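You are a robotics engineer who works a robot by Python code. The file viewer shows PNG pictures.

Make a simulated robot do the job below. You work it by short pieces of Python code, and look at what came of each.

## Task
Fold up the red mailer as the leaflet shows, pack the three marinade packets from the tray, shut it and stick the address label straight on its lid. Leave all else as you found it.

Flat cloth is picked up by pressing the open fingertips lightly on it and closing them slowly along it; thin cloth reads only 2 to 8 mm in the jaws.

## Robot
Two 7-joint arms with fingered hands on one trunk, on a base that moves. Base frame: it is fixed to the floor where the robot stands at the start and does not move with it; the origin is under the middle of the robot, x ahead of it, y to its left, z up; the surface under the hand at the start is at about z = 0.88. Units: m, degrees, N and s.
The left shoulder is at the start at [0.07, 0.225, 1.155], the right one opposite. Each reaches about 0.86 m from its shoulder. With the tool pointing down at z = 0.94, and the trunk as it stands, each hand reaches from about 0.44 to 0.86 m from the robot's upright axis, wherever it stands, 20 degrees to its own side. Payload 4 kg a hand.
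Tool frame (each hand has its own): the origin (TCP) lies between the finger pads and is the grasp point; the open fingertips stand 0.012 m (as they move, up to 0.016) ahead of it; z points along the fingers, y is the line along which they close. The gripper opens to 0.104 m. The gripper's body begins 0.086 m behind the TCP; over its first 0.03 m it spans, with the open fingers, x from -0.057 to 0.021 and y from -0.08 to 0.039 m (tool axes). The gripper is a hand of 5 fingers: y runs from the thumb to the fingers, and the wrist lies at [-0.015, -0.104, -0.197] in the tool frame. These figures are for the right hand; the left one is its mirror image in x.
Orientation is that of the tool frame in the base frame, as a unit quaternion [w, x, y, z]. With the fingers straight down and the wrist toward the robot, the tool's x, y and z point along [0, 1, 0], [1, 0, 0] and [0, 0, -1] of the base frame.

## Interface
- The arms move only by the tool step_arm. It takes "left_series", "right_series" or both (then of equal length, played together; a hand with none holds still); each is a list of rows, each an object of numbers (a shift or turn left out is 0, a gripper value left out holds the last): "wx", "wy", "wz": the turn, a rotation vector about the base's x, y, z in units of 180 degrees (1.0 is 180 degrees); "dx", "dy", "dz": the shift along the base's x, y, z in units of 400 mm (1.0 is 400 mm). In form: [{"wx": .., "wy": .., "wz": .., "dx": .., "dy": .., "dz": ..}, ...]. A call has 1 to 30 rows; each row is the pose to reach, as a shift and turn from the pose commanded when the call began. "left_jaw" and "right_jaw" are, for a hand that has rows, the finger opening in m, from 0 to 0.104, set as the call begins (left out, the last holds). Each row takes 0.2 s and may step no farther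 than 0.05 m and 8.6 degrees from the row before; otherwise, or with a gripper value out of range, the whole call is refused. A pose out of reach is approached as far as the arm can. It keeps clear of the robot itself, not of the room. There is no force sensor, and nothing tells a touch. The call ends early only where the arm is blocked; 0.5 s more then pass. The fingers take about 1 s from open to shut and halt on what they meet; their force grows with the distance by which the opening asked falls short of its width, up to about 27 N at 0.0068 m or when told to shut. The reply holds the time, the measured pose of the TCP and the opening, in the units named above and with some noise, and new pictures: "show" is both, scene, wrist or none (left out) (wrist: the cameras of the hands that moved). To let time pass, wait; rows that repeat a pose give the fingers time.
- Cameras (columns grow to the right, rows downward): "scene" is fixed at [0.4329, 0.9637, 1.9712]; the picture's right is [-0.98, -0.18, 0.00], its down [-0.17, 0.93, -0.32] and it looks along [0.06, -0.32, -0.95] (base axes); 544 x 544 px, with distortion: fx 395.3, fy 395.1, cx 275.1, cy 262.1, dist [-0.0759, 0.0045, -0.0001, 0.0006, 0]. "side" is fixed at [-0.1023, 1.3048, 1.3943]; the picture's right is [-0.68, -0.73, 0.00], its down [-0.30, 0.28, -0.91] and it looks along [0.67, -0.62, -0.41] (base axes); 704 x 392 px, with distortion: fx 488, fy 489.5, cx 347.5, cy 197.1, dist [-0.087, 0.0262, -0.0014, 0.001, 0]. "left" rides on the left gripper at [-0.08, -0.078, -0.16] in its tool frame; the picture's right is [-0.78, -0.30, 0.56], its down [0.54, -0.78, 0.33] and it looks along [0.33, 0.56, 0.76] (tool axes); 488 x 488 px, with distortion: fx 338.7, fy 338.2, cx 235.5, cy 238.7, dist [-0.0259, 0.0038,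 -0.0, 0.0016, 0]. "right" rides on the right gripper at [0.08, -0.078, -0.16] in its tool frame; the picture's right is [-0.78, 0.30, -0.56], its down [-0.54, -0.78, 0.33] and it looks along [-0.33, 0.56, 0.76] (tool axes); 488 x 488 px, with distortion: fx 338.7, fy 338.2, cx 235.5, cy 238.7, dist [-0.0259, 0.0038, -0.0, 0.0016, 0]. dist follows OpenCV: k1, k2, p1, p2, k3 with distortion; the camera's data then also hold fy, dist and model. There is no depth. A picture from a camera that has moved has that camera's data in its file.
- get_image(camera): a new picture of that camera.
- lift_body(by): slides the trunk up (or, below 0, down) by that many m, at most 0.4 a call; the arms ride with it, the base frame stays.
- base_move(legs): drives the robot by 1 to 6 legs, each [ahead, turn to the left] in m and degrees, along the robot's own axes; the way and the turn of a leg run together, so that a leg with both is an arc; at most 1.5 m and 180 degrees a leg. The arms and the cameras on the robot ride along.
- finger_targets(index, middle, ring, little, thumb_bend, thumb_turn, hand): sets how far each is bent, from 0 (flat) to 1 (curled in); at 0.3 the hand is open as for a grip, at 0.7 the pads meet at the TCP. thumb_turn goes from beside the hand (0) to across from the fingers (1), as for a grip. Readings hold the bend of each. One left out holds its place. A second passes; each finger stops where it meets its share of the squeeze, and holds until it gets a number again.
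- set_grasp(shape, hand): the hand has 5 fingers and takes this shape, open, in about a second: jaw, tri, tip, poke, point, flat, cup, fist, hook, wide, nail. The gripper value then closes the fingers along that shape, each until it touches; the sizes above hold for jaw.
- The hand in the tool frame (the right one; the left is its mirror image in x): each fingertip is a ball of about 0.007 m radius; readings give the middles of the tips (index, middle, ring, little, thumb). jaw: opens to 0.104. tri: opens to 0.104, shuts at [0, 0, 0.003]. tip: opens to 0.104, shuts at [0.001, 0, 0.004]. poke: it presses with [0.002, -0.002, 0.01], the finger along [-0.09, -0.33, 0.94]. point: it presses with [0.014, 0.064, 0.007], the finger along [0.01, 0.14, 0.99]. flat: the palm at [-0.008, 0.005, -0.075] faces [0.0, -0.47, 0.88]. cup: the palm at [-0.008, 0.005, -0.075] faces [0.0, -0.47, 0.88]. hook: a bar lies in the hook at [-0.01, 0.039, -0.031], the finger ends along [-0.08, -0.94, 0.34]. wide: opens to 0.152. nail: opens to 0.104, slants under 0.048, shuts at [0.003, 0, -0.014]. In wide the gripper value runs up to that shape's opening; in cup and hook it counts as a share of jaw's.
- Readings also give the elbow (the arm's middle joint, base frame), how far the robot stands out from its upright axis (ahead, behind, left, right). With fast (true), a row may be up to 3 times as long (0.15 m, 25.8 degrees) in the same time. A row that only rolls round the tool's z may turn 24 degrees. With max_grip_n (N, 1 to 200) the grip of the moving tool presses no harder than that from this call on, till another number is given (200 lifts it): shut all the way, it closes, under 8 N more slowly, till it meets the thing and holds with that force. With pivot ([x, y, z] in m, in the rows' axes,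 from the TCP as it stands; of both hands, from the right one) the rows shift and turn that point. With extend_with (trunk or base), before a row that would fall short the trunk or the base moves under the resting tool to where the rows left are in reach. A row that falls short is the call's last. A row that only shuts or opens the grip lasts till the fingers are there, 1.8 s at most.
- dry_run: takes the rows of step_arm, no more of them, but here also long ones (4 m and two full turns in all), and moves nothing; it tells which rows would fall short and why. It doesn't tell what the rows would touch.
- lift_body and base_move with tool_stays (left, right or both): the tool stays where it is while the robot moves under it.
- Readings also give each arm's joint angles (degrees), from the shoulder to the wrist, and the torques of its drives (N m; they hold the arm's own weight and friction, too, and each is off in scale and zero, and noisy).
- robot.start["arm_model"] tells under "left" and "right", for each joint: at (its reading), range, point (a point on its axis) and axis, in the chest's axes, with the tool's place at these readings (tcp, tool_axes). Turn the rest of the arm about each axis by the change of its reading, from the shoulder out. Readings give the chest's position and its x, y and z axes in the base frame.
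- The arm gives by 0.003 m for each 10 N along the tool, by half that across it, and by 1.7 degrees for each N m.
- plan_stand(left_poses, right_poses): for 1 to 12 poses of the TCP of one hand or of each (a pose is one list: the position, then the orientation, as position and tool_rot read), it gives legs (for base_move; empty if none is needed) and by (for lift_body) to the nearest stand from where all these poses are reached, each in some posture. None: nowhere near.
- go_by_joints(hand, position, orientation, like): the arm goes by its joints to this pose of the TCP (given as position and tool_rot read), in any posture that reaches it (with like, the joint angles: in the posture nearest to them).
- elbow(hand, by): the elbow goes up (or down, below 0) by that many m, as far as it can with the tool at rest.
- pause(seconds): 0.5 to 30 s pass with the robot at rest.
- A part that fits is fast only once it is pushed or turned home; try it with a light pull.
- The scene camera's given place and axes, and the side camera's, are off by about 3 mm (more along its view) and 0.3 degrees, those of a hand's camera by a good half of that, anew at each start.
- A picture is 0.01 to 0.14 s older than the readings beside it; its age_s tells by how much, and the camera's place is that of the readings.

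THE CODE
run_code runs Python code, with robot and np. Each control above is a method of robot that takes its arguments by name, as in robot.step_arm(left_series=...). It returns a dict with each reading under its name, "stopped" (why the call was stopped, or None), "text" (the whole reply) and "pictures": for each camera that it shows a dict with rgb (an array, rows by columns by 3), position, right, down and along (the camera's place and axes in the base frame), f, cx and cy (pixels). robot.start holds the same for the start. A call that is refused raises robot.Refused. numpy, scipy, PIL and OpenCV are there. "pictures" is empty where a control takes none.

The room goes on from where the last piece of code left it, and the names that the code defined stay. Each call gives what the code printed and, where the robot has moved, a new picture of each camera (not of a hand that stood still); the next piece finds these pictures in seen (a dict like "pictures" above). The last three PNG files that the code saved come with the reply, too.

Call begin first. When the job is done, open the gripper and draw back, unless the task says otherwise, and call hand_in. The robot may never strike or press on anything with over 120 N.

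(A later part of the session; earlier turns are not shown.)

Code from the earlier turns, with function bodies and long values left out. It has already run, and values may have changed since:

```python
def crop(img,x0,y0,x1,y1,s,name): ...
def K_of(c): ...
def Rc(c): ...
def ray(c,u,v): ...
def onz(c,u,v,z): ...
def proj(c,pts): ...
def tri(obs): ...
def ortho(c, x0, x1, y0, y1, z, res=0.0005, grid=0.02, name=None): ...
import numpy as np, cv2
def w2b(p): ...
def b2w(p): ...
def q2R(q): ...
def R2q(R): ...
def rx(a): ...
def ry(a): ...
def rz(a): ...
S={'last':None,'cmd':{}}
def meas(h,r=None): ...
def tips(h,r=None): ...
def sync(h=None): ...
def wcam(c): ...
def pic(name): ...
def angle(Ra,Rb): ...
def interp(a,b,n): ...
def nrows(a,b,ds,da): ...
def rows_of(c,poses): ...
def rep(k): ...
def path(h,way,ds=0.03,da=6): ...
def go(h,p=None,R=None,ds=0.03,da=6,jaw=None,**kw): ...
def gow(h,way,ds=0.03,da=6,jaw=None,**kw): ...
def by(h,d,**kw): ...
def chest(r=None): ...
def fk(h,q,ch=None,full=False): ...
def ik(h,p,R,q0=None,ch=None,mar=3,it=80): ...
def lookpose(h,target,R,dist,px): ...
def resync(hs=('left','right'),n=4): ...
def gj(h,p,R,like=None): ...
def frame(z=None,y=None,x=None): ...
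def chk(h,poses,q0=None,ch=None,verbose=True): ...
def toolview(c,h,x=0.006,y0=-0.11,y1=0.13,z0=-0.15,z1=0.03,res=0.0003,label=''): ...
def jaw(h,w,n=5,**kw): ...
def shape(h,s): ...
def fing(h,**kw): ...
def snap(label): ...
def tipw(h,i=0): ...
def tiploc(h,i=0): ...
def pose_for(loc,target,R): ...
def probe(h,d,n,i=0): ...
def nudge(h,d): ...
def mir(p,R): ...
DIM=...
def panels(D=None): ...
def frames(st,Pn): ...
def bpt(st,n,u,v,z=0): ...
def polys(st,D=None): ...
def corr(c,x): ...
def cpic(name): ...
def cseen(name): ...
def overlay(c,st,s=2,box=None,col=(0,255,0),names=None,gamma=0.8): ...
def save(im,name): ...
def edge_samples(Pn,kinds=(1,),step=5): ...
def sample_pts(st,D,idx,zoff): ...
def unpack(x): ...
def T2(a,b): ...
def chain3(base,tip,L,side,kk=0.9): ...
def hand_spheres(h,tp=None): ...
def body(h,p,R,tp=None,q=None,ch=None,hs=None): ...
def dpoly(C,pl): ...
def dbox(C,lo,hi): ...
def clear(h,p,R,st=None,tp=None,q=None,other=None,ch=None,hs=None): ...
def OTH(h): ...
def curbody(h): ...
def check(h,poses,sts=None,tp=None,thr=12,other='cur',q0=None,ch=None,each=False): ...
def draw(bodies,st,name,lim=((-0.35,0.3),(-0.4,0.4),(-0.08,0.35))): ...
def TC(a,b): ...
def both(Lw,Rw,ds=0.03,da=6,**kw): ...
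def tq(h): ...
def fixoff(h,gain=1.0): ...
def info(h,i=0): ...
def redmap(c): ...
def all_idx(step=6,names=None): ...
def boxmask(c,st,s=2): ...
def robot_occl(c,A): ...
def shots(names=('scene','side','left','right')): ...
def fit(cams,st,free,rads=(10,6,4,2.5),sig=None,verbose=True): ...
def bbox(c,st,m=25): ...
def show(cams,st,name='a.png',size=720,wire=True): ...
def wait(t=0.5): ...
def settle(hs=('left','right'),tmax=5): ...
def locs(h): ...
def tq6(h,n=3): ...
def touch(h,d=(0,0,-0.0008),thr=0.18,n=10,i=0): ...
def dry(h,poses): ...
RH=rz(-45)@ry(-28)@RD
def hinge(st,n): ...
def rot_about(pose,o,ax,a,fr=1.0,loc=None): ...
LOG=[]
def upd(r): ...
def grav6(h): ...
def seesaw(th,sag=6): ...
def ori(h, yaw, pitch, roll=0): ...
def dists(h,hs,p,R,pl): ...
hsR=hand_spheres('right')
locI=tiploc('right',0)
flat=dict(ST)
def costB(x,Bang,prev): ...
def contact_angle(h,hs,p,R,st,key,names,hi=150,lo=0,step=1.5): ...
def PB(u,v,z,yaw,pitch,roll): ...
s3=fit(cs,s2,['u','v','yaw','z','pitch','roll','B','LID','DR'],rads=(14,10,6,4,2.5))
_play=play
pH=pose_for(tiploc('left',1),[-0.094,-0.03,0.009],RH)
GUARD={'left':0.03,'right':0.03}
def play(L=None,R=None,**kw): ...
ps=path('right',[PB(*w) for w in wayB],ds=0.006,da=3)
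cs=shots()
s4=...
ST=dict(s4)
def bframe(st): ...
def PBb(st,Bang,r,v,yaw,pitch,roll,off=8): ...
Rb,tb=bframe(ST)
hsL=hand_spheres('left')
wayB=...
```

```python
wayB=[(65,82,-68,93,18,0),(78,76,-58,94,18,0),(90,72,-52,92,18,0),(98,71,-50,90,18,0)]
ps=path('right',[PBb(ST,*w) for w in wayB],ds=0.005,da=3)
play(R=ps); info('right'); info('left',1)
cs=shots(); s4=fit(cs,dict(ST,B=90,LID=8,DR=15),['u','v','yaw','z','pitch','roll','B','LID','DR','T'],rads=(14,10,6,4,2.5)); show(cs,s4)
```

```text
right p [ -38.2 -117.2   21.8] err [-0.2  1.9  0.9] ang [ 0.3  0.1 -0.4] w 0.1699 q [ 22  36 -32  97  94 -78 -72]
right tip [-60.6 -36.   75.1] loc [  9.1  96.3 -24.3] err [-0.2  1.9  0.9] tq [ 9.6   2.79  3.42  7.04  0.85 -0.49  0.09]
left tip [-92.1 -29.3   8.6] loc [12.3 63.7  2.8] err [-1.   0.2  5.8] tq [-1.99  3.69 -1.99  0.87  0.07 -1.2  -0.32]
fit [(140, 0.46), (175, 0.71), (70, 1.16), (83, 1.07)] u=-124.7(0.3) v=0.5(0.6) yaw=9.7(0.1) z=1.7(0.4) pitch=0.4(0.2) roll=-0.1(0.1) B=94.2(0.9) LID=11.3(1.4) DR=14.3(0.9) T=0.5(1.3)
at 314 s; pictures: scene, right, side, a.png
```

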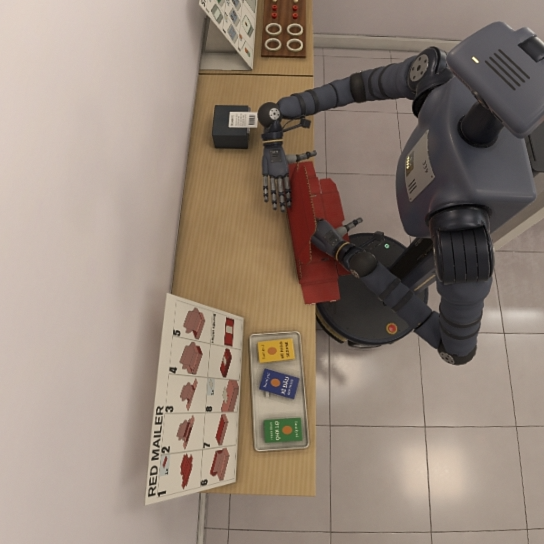

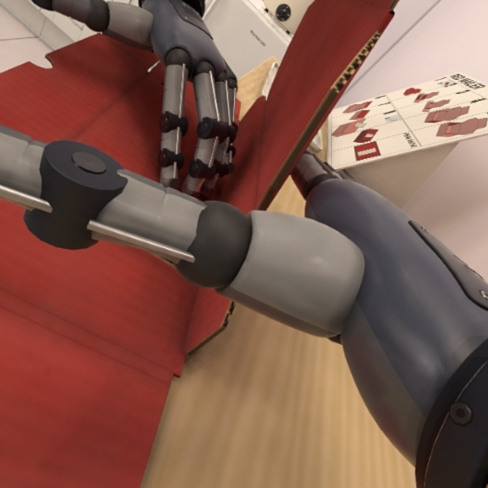

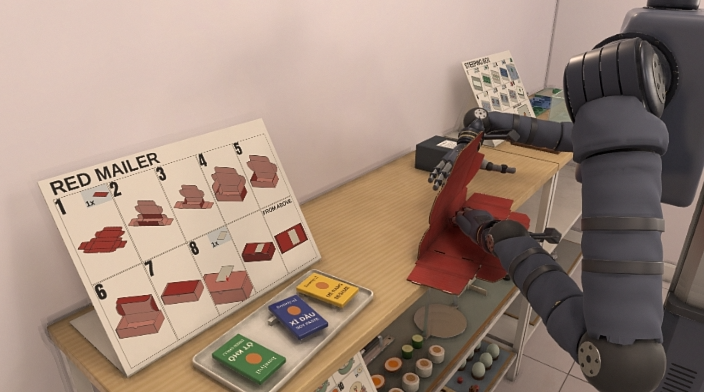

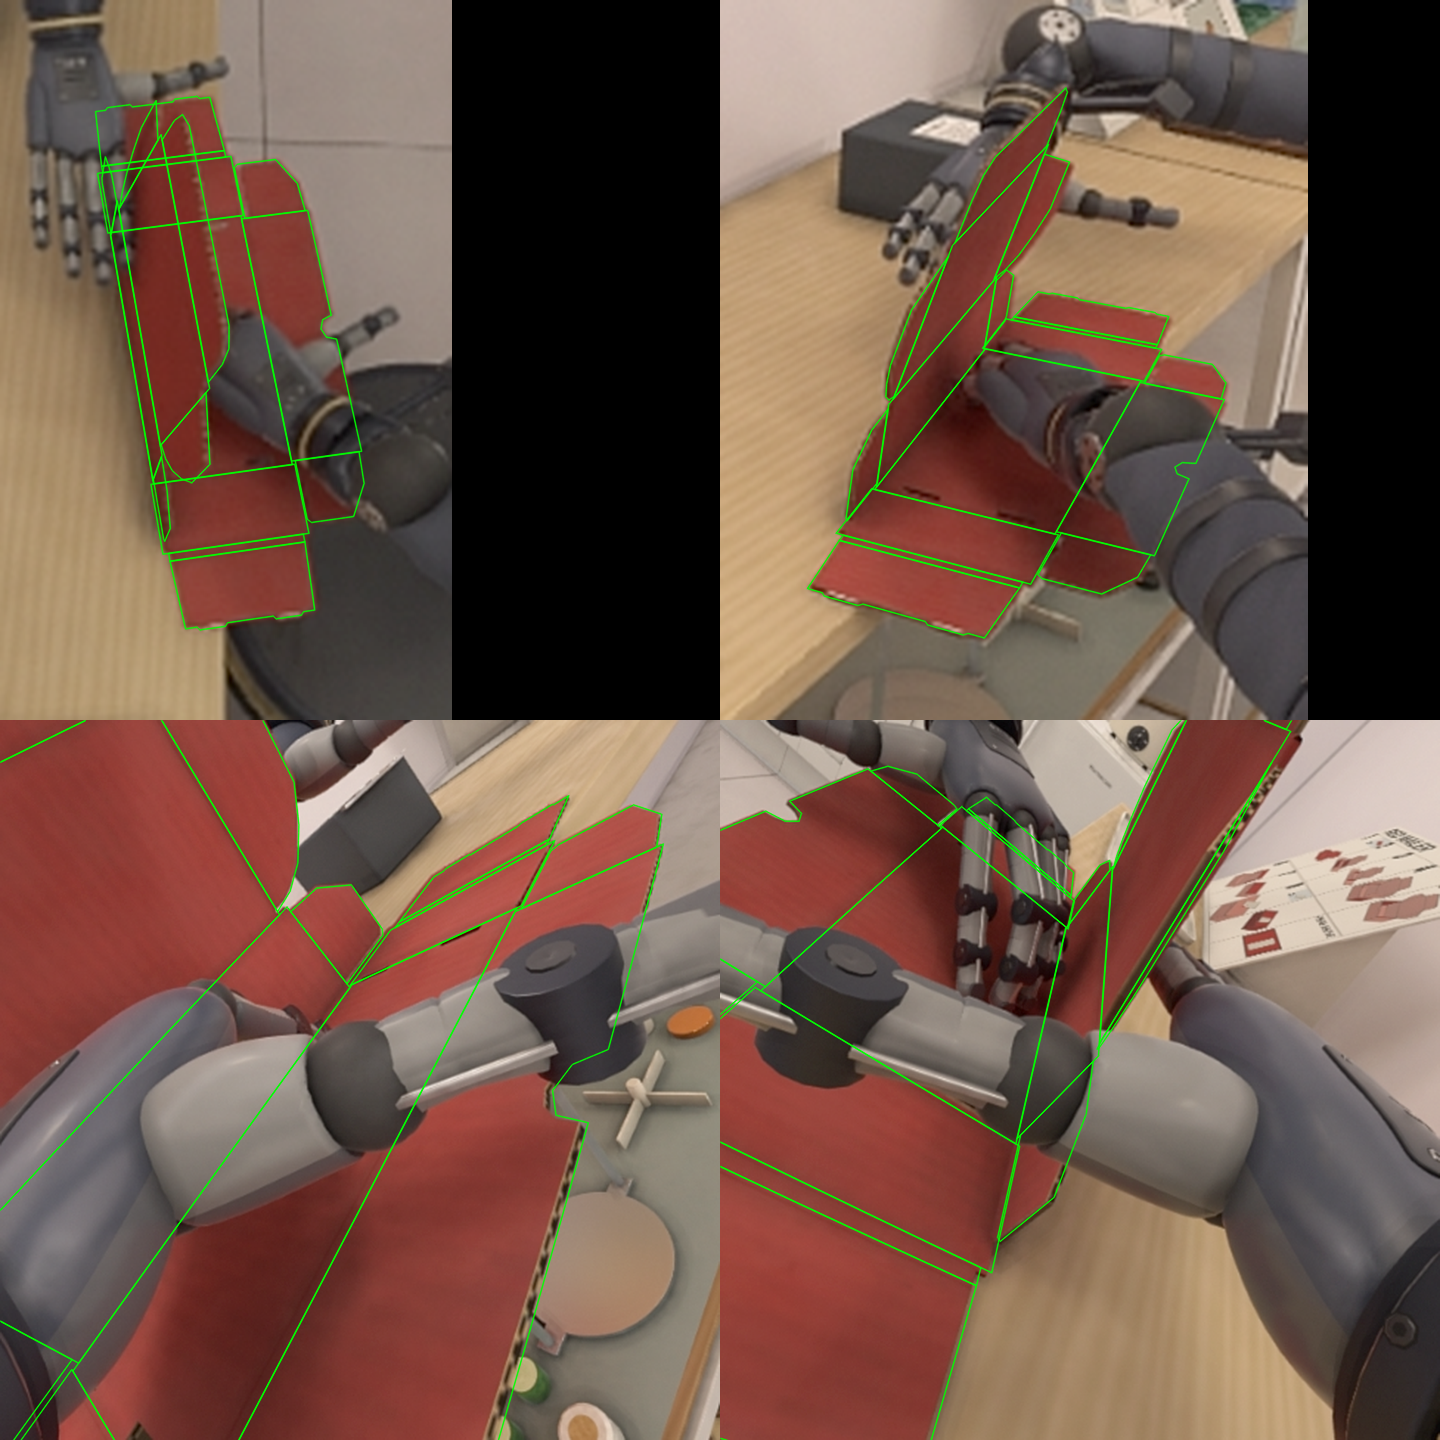

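```python
ST=dict(s4); ST.update(pitch=0,roll=0,z=1.5)
wayB=[(78,74,-58,92,18,0),(60,78,-68,90,18,0),(45,85,-80,86,17,0)]
ps=path('right',[PBb(ST,*w) for w in wayB],ds=0.008,da=3); check('right',ps,None,thr=20)
play(R=ps); info('right'); info('left',1)
cs=shots(); s4=fit(cs,dict(ST,B=68,LID=4,DR=5),['u','v','yaw','B','LID','DR','T'],rads=(14,10,6,4,2.5)); show(cs,s4)
```

```text
right ik 0.0002 q [ 30  32 -32  81  94 -80 -77] {}
right p [  28.4 -137.9    4.7] err [-1.4  2.7 -0.7] ang [-0.2 -0.1  0.1] w 0.1684 q [ 30  32 -32  82  93 -80 -77]
right tip [  8.7 -55.   56.5] loc [ 11.1  95.8 -25.2] err [-1.4  2.7 -0.7] tq [13.35  3.39  4.22  6.45  0.7  -0.11  0.25]
left tip [-92.1 -29.3   8.6] loc [12.3 63.7  2.8] err [-1.   0.2  5.8] tq [-1.96  4.31 -1.99  0.93  0.15 -1.1  -0.33]
fit [(168, 0.48), (185, 0.37), (85, 1.33), (86, 0.4)] u=-125.6(0.2) v=0.4(0.4) yaw=9.6(0.1) B=54.9(0.5) LID=5.1(0.8) DR=18.6(0.6) T=1.7(1.3)
at 317 s; pictures: scene, right, side, a.png
```

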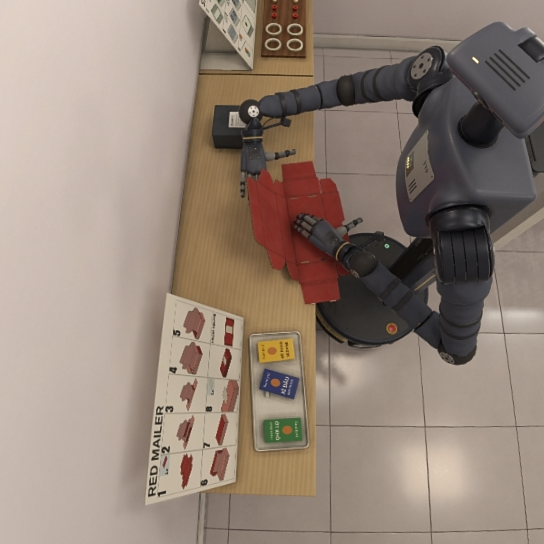

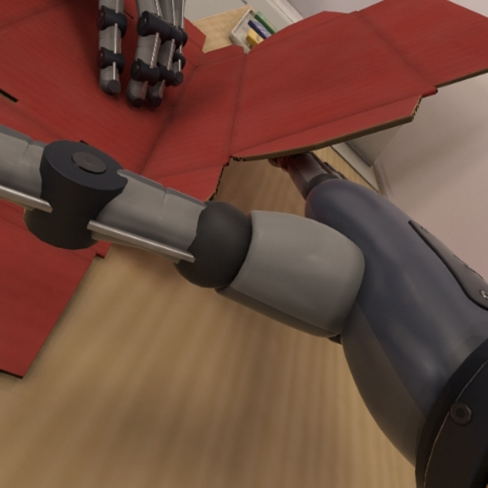

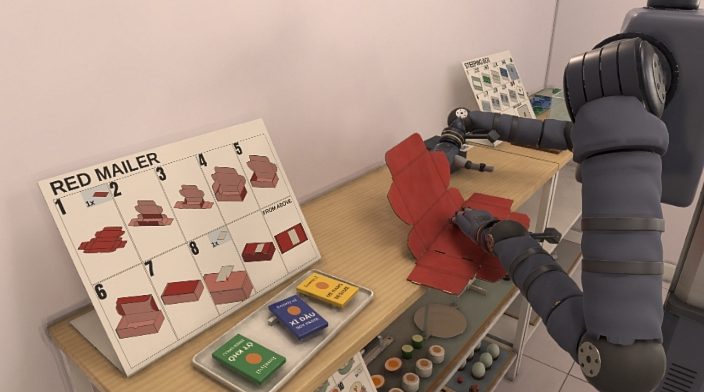

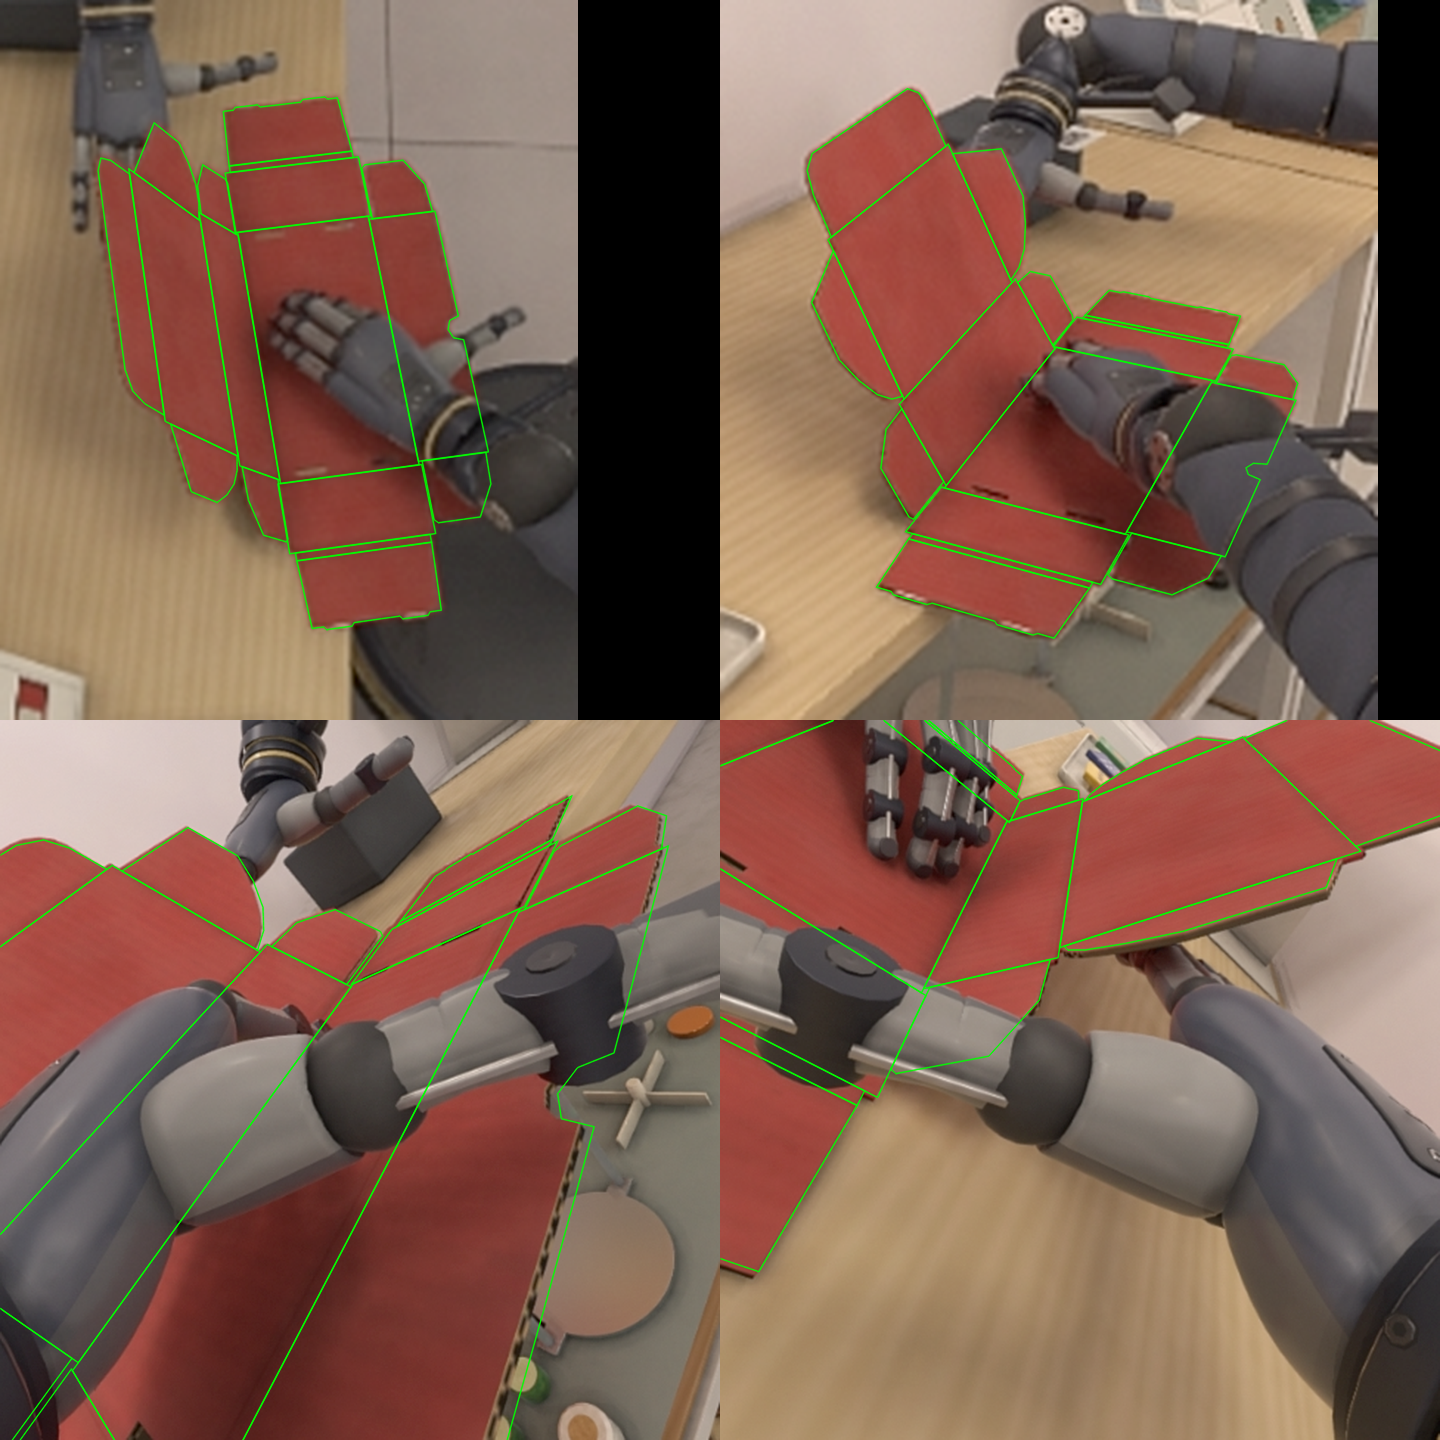

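```python
ST=dict(s4)
ps=path('right',[PB(20,-80,38,80,14,4),PB(20,-98,20,72,11,7)],ds=0.008,da=3); check('right',ps,None,thr=20)
play(R=ps); info('right'); info('left',1); wait(1)
cs=shots(); s4=fit(cs,dict(ST,B=45,LID=3,DR=8),['u','v','yaw','B','LID','DR','T'],rads=(14,10,6,4,2.5)); show(cs,s4); check('right',[meas('right')],s4)
```

```text
right ik 0.0002 q [ 17  41 -27  94  86 -66 -55] {'table': (7.3, 'rT', 9), 'disp': (19.0, 'wr', 2), 'label': (19.7, 'wr', 8)}
right p [  -3.6 -183.7  -24.2] err [-2.6  1.6 -0.8] ang [ 0.  -0.2  0.3] w 0.1684 q [ 17  42 -28  94  87 -65 -55]
right tip [ 17.9 -96.9  20. ] loc [ 11.1  95.8 -25.2] err [-2.6  1.6 -0.8] tq [10.76  4.74  4.15  6.5   0.39  0.1   0.24]
left tip [-92.1 -29.3   8.6] loc [12.3 63.7  2.8] err [-1.   0.2  5.8] tq [-2.16  4.24 -2.02  0.98  0.14 -1.13 -0.35]
fit [(157, 0.33), (178, 0.36), (83, 1.63), (27, 0.66)] u=-125.5(0.3) v=-0.4(0.2) yaw=9.7(0.1) B=53.6(0.8) LID=7.0(1.3) DR=19.8(0.7) T=-0.2(1.6)
right ik 0.0 q [ 17  42 -28  94  87 -65 -55] {'table': (7.3, 'rT', 0)}
at 320 s; pictures: scene, right, side, a.png
```

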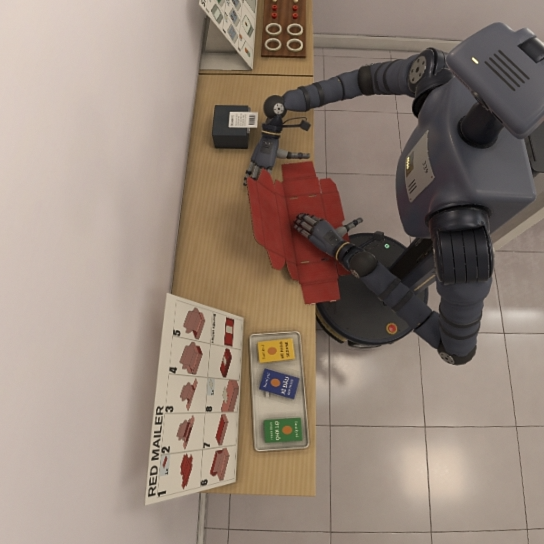

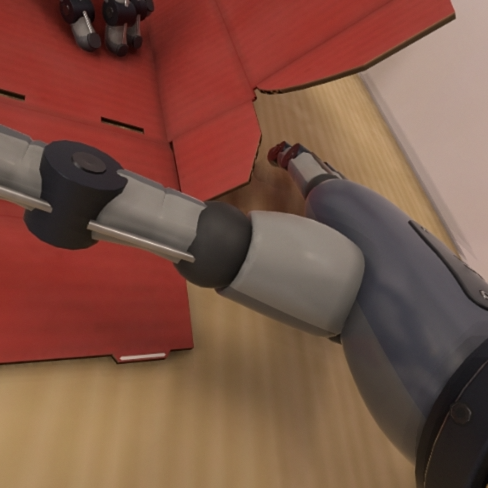

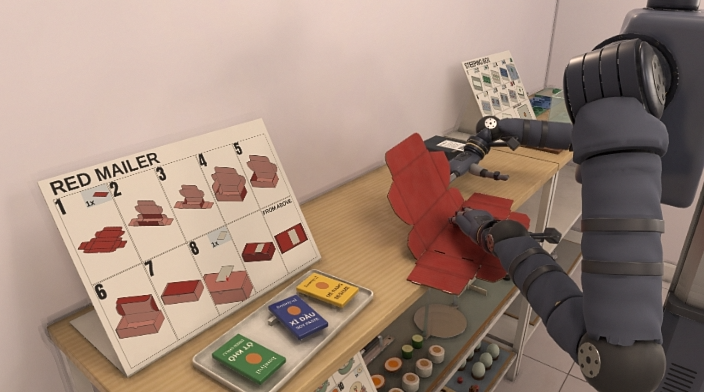

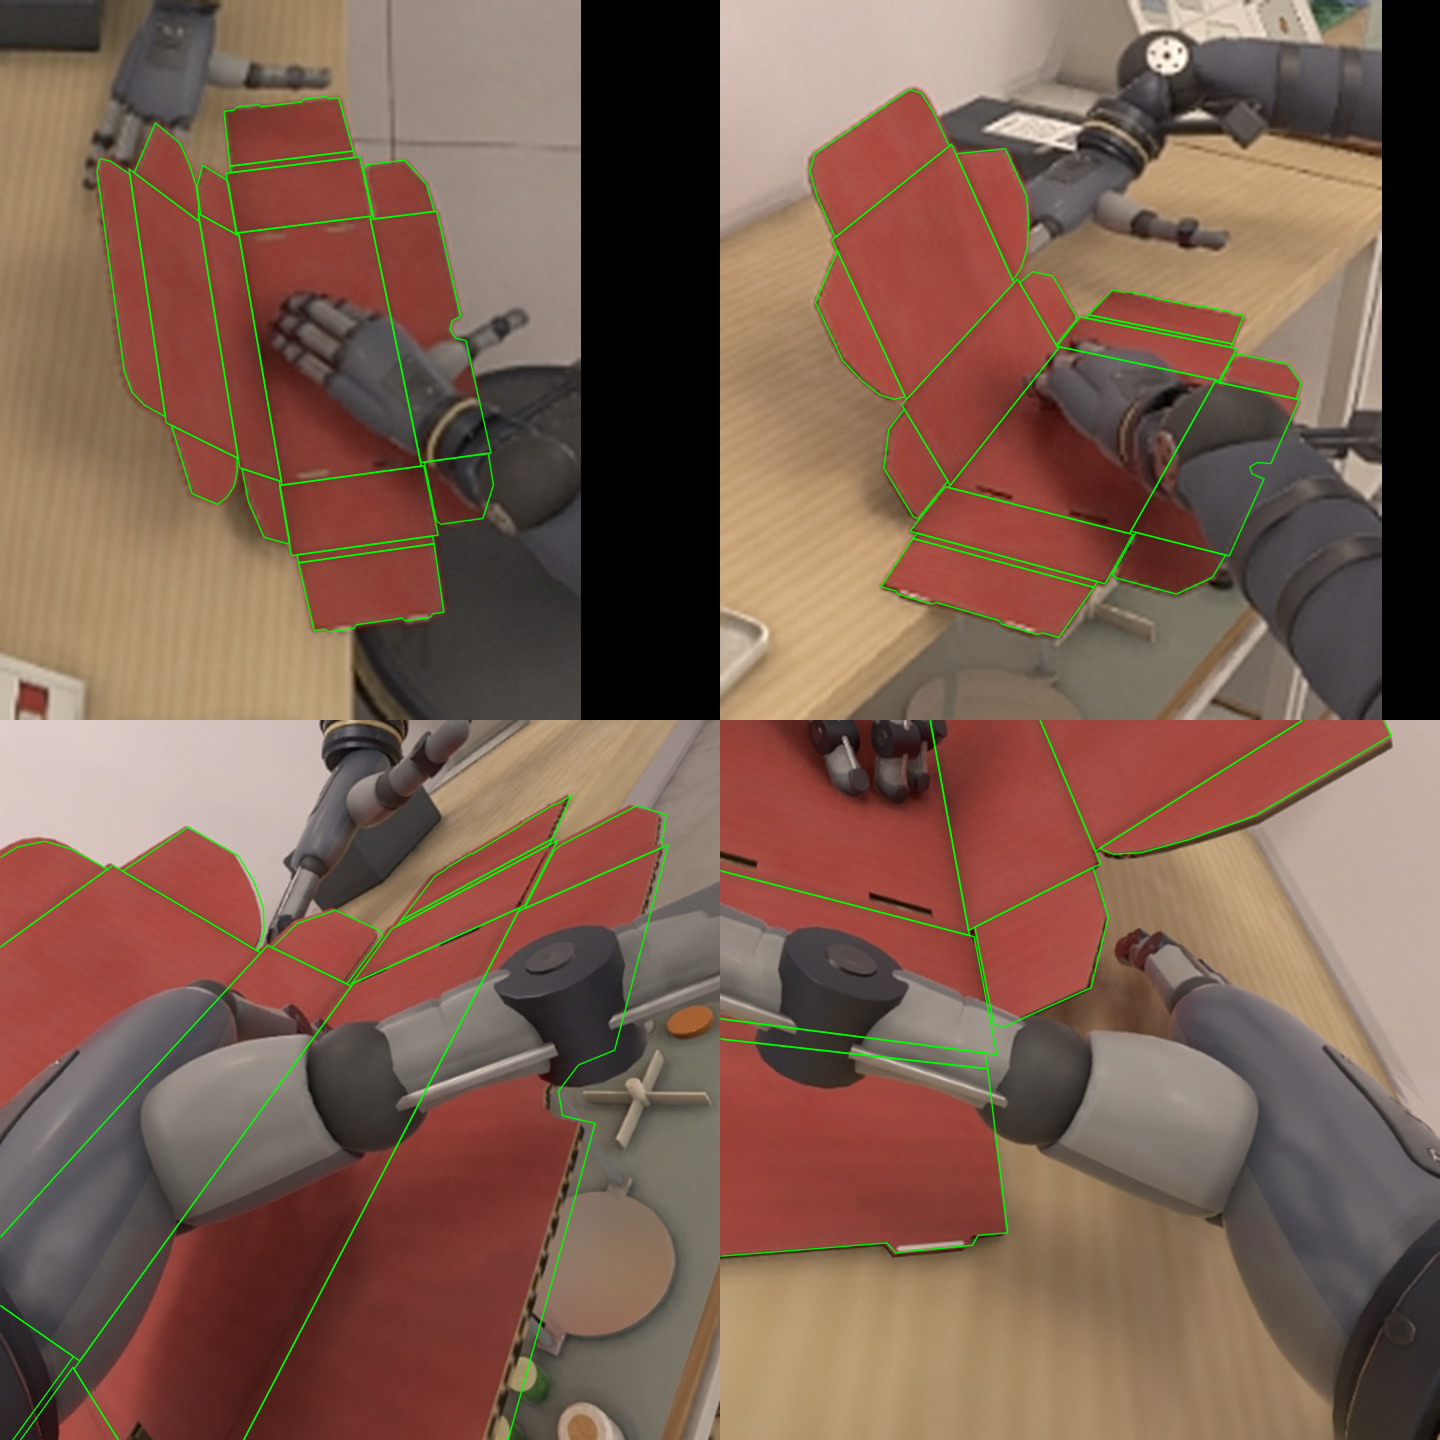

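```python
ST=dict(s4)
ps=path('right',[PB(0,-170,30,66,12,7),PB(-10,-215,90,60,12,7)],ds=0.02); check('right',ps,ST,thr=20); play(R=ps)
c0=S['cmd']['left']; t0=tipw('left',1)
def moved(c0,piv,d,dyaw,n):
    out=[]
    for k in range(1,n+1):
        Q=rz(dyaw*k/n); out.append((piv+Q@(c0[0]-piv)+np.array(d)*k/n,Q@c0[1]))
    return out
play(L=moved(c0,t0,[0.03,0,0.002],-9,12)); info('left',1)
cs=shots(); s4=fit(cs,dict(ST,u=-100,yaw=5),['u','v','yaw','B','LID','DR'],rads=(14,10,6,4,2.5)); show(cs,s4)
```

```text
right ik 0.0 q [ -5  62  -7 108 101 -57 -52] {'table': (9.8, 'rT', 0), 'BR': (17.7, 'i3', 2)}
right p [ -49.9 -293.7   43.6] err [-1.4  1.5 -1.4] ang [-0.1 -0.3  0.2] w 0.1684 q [ -6  62  -6 108 101 -57 -52]
left p [-106.2    4.7  -20.5] err [-1.9 -4.1  4. ] ang [-1.3 -0.6 -0.3] w 0.1547 q [ -5  37 -44 121  27 -23  -6]
left tip [-64.7 -35.8   7.4] loc [10.  63.5  3.7] err [-1.9 -4.1  4. ] tq [ 4.31  6.02  0.64  2.49 -0.26 -0.37 -0.1 ]
fit [(178, 0.34), (166, 0.38), (95, 1.58), (41, 0.33)] u=-106.4(0.3) v=0.1(0.3) yaw=9.5(0.1) B=52.2(0.6) LID=5.7(0.9) DR=18.1(1.0)
at 326 s; pictures: scene, right, left, side, a.png
```

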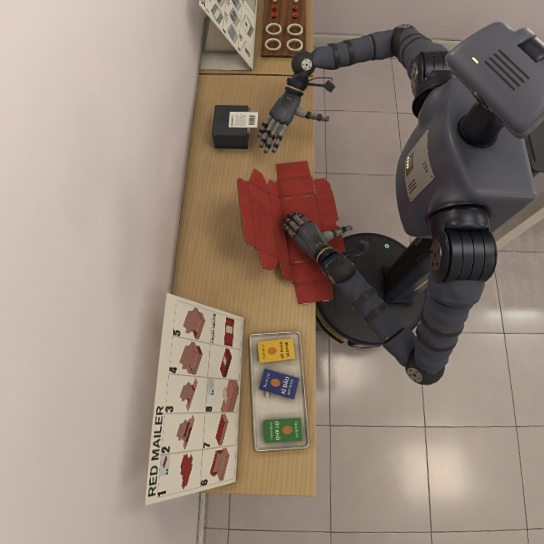

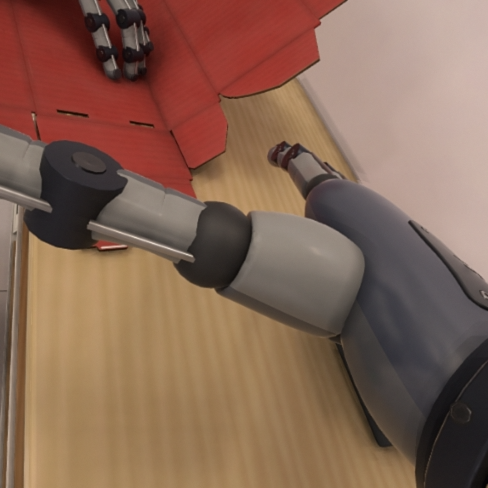

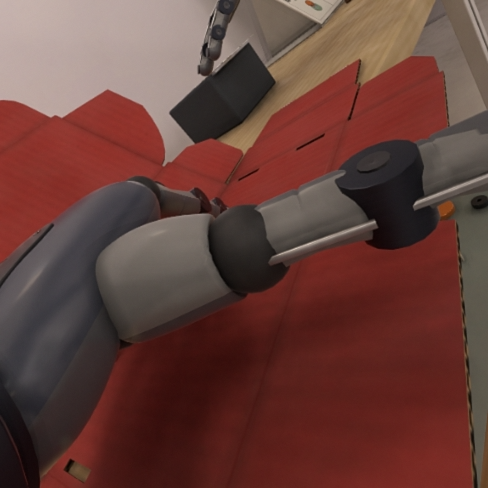

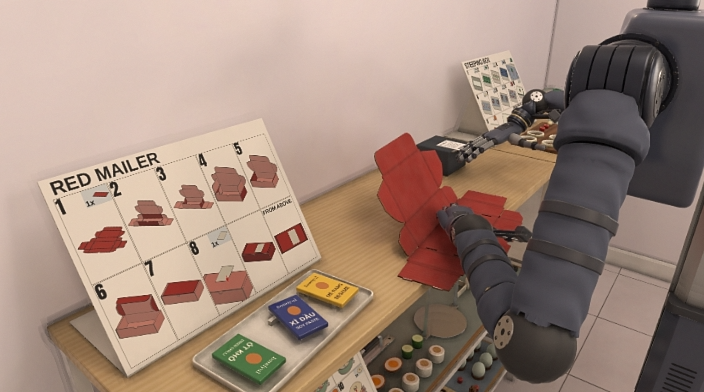

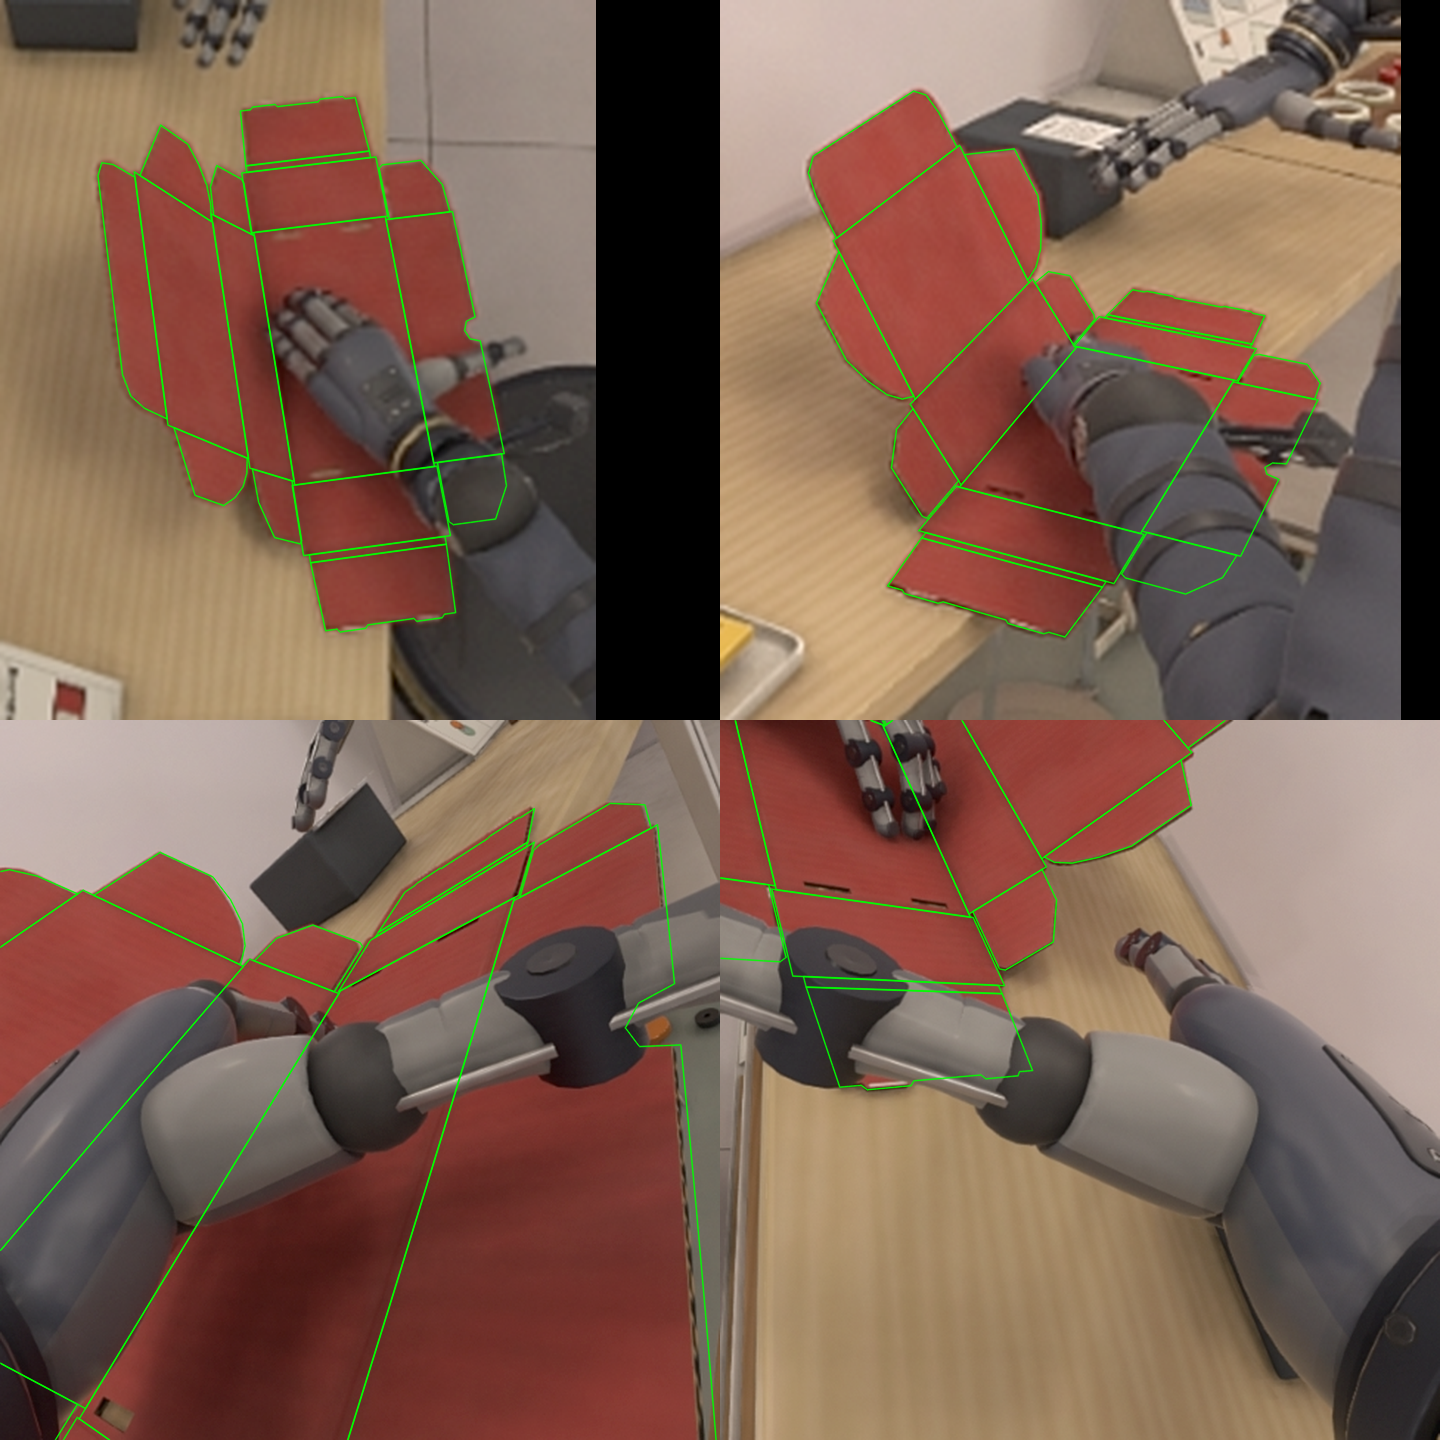

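```python
ST=dict(s4)
by('left',[-0.012,0,0.035],ds=0.008,quiet=True); fixoff('left')
RL2=ori('left',-22,28)
def BW(st,u,v,z): Rb,tb=bframe(st); return Rb@np.array([u,v,z])/1000+tb
t=BW(ST,35,70,13.5); print(t)
p_=pose_for(tiploc('left',1),t,RL2)
ps=path('left',[(p_+[0,0,0.02],RL2),(p_,RL2)],ds=0.015); check('left',ps,ST); play(L=ps); print(tips('left')*1000)
by('left',[0.04,0,0],ds=0.004)
cs=shots(); s4=fit(cs,dict(ST,u=-90,yaw=2),['u','v','yaw','B','LID','DR'],rads=(14,10,6,4,2.5)); show(cs,s4)
```

```text
[-0.0835  0.0749  0.0135]
left ik 0.0002 q [-40  15 -20 132  -8 -25   6] {'table': (6.5, 'mT', 7), 'base': (3.4, 'mT', 7)}
left p [-138.7   83.8   -9.3] err [-0.6 -0.8  1.5] ang [-0.2 -0.2 -0.2] w 0.1543 q [-40  15 -20 132  -7 -25   6]
[[ -92.696    57.9935   16.0863]
 [ -84.1697   74.0595   15.1941]
 [ -78.5207   89.3715   19.1591]
 [ -84.6047  109.294    33.4958]
 [-253.0819   13.4513   48.1997]]
left p [-97.1  83.3 -10.5] err [ 0.9 -1.3  0.3] ang [-0.2 -0.2 -0.2] w 0.1544 q [-32  15 -20 129  -4 -29   6]
fit [(192, 0.47), (166, 0.3), (53, 1.54), (38, 0.35)] u=-92.2(0.3) v=9.0(0.3) yaw=1.7(0.1) B=51.9(0.6) LID=4.7(0.9) DR=18.5(1.0)
at 332 s; pictures: scene, left, side, a.png
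```

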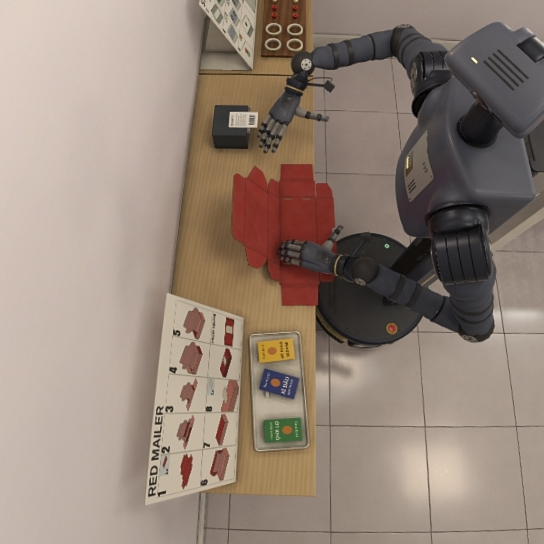

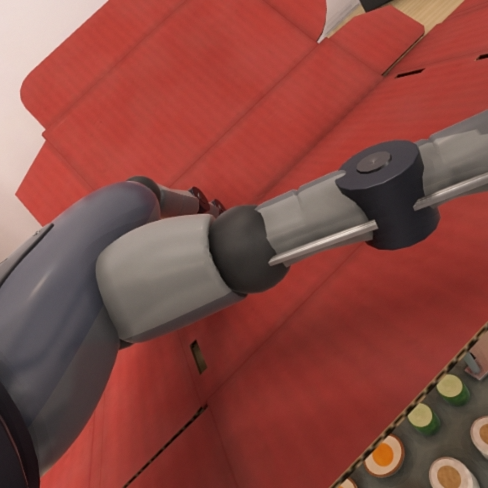

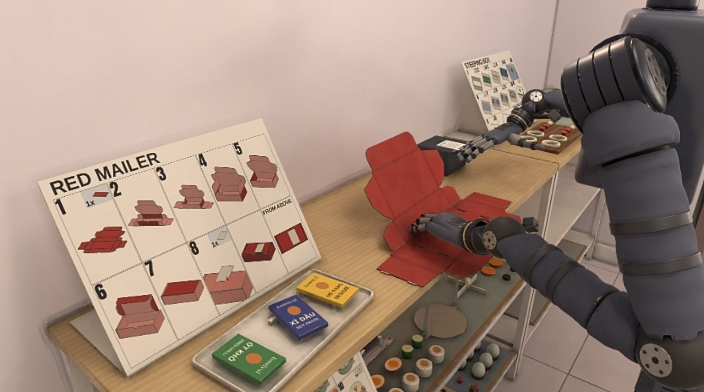

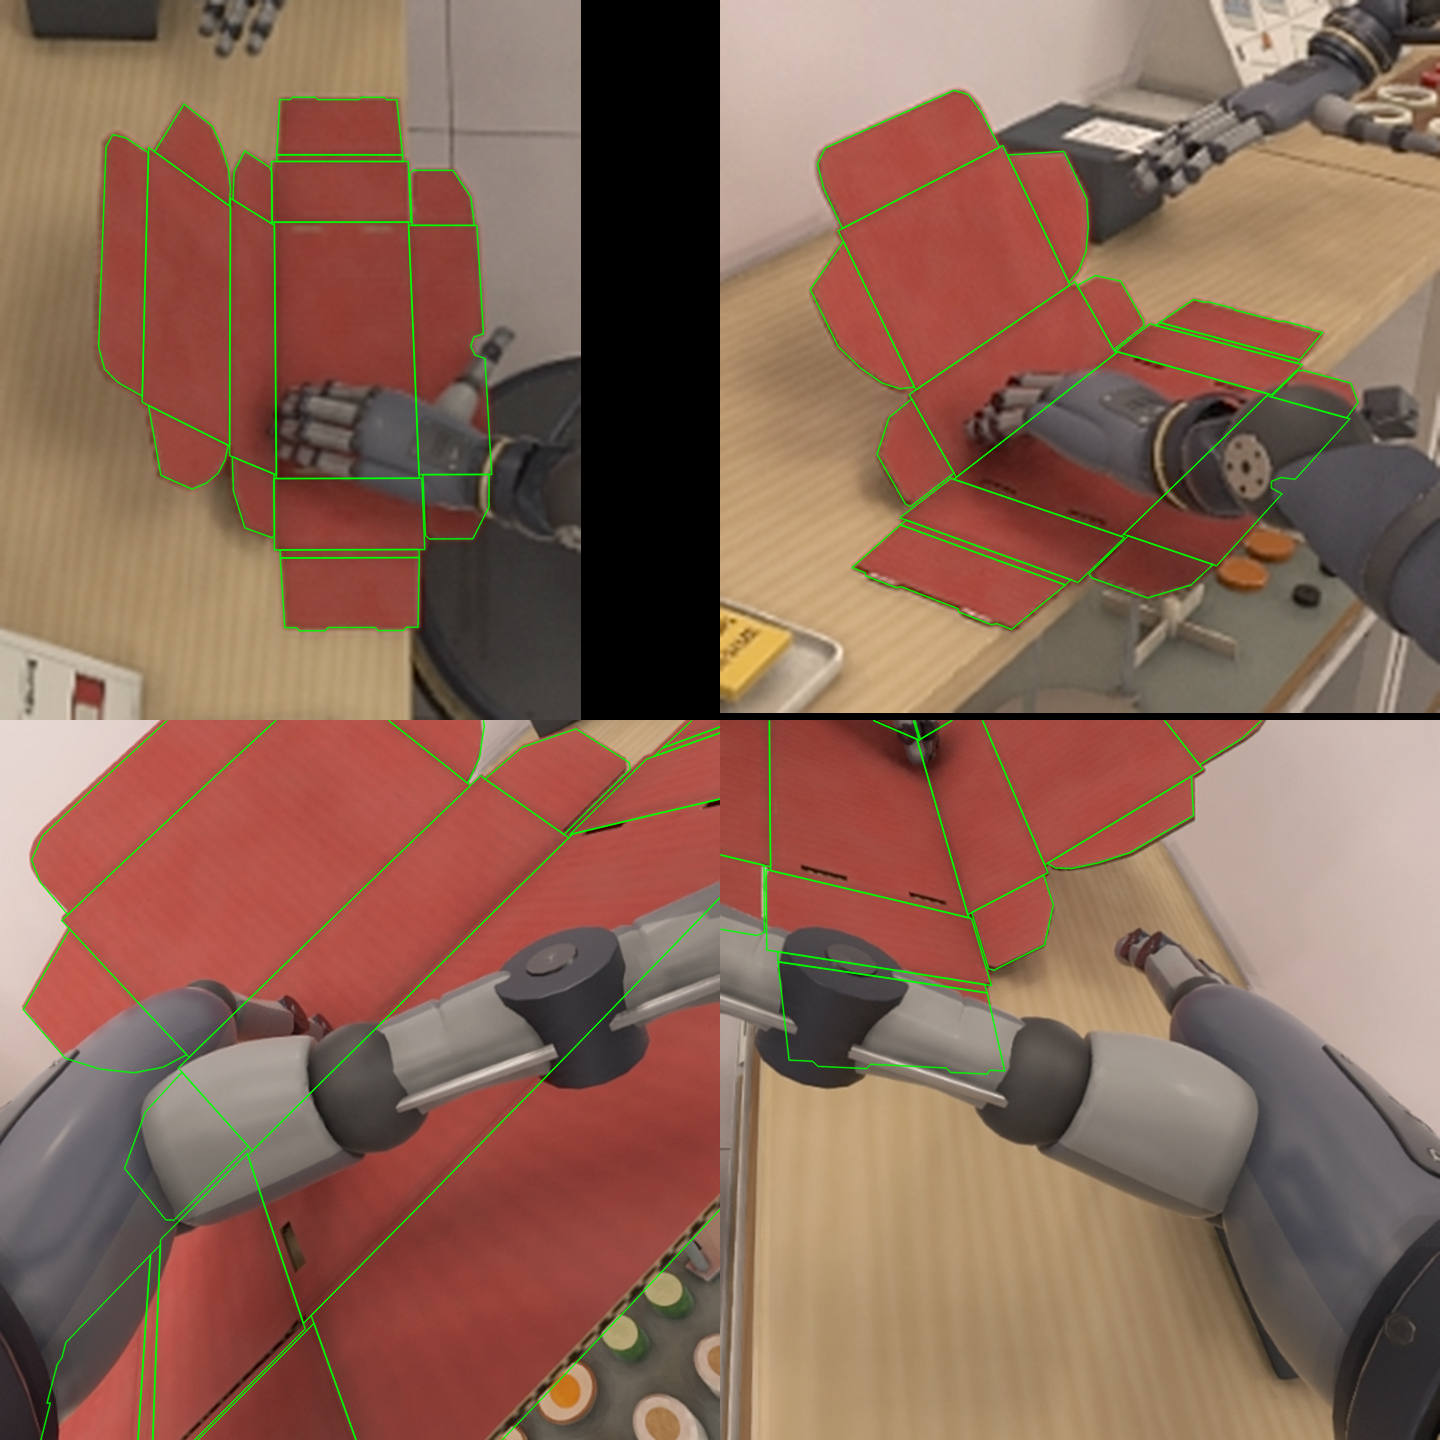

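```python
by('left',[0.009,0,0],ds=0.004,quiet=True)
by('left',[-0.04,0,0.04],ds=0.015,quiet=True)
for i in range(2): fing('left',index=0.15,middle=0.17,ring=0.13,little=0.15); settle(('left',))
print(locs('left'))
cs=shots(); ST=fit(cs,dict(s4,u=-87,yaw=0),['u','v','yaw','B','LID','DR'],rads=(6,4,2.5))
hsL=hand_spheres('left')
for yaw,pitch,roll in ((-35,24,0),(-30,26,0),(-40,26,2)):
    RH2=ori('left',yaw,pitch,roll); p_=pose_for(tiploc('left',1),BW(ST,18,-15,8.5),RH2)
    print(((p_+np.array(S['last']['left_fingertips'])@RH2.T)*1000).round(0).tolist())
    print('limit',contact_angle('left',hsL,p_,RH2,dict(ST,LID=8,DR=18),'B',('B','LID','T','BL','DL'),hi=90,lo=175,step=-2)); check('left',[(p_,RH2)],ST,thr=30); dry('left',[(p_,RH2)])
```

```text
[[-7.6, 76.8, -5.7], [12.0, 81.0, -2.0], [29.8, 82.5, -9.5], [48.0, 68.0, -25.8], [-108.6, -42.8, -87.9]]
fit [(207, 0.39), (165, 0.31), (84, 1.08), (41, 0.32)] u=-86.2(0.2) v=11.8(0.3) yaw=-1.1(0.1) B=51.2(0.6) LID=5.2(0.9) DR=18.6(1.0)
[[-84.0, -16.0, 10.0], [-69.0, -3.0, 8.0], [-60.0, 12.0, 16.0], [-66.0, 38.0, 25.0], [-259.0, -17.0, 37.0]]
limit (np.int64(138), 'LID', 'palm', {'B': 0, 'LID': -4, 'T': 18, 'BL': 62, 'DL': 21})
left ik 0.0 q [-28  20 -30 128   0 -33   2] {'table': (1.5, 'mT', 0), 'base': (-1.6, 'mT', 0), 'F': (28.8, 't1', 0), 'B': (25.1, 'rT', 0)}
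dry: every row is in reach
left fingertips at the last pose, as now bent (base frame): [[0.451, 0.454, 0.891], [0.465, 0.47, 0.889], [0.471, 0.487, 0.897], [0.461, 0.512, 0.905], [0.278, 0.431, 0.917]]
[[-83.0, -18.0, 10.0], [-69.0, -3.0, 8.0], [-61.0, 13.0, 16.0], [-70.0, 39.0, 24.0], [-258.0, -33.0, 31.0]]
limit (np.int64(140), 'LID', 'palm', {'B': 1, 'LID': -1, 'T': 19, 'BL': 66, 'DL': 29})
left ik 0.0001 q [-33  14 -29 127  -7 -29   2] {'table': (1.5, 'mT', 0), 'base': (-1.6, 'mT', 0), 'F': (25.1, 't1', 0), 'B': (26.5, 'rT', 0)}
dry: every row is in reach
left fingertips at the last pose, as now bent (base frame): [[0.452, 0.453, 0.891], [0.464, 0.47, 0.889], [0.47, 0.487, 0.897], [0.457, 0.512, 0.904], [0.281, 0.415, 0.912]]
[[-85.0, -15.0, 11.0], [-69.0, -3.0, 9.0], [-58.0, 12.0, 15.0], [-62.0, 39.0, 23.0], [-260.0, 1.0, 36.0]]
limit (np.int64(136), 'LID', 'palm', {'B': 0, 'LID': 0, 'T': 26, 'BL': 53, 'DL': 19})
left ik 0.0 q [-23  28 -32 127   9 -28   2] {'table': (1.5, 'mT', 0), 'base': (-1.6, 'mT', 0), 'F': (24.6, 't1', 0), 'B': (23.6, 'rT', 0)}
dry: every row is in reach
left fingertips at the last pose, as now bent (base frame): [[0.449, 0.456, 0.891], [0.465, 0.47, 0.889], [0.473, 0.486, 0.896], [0.464, 0.513, 0.903], [0.275, 0.448, 0.916]]
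at 337 s; pictures: scene, left, side
```

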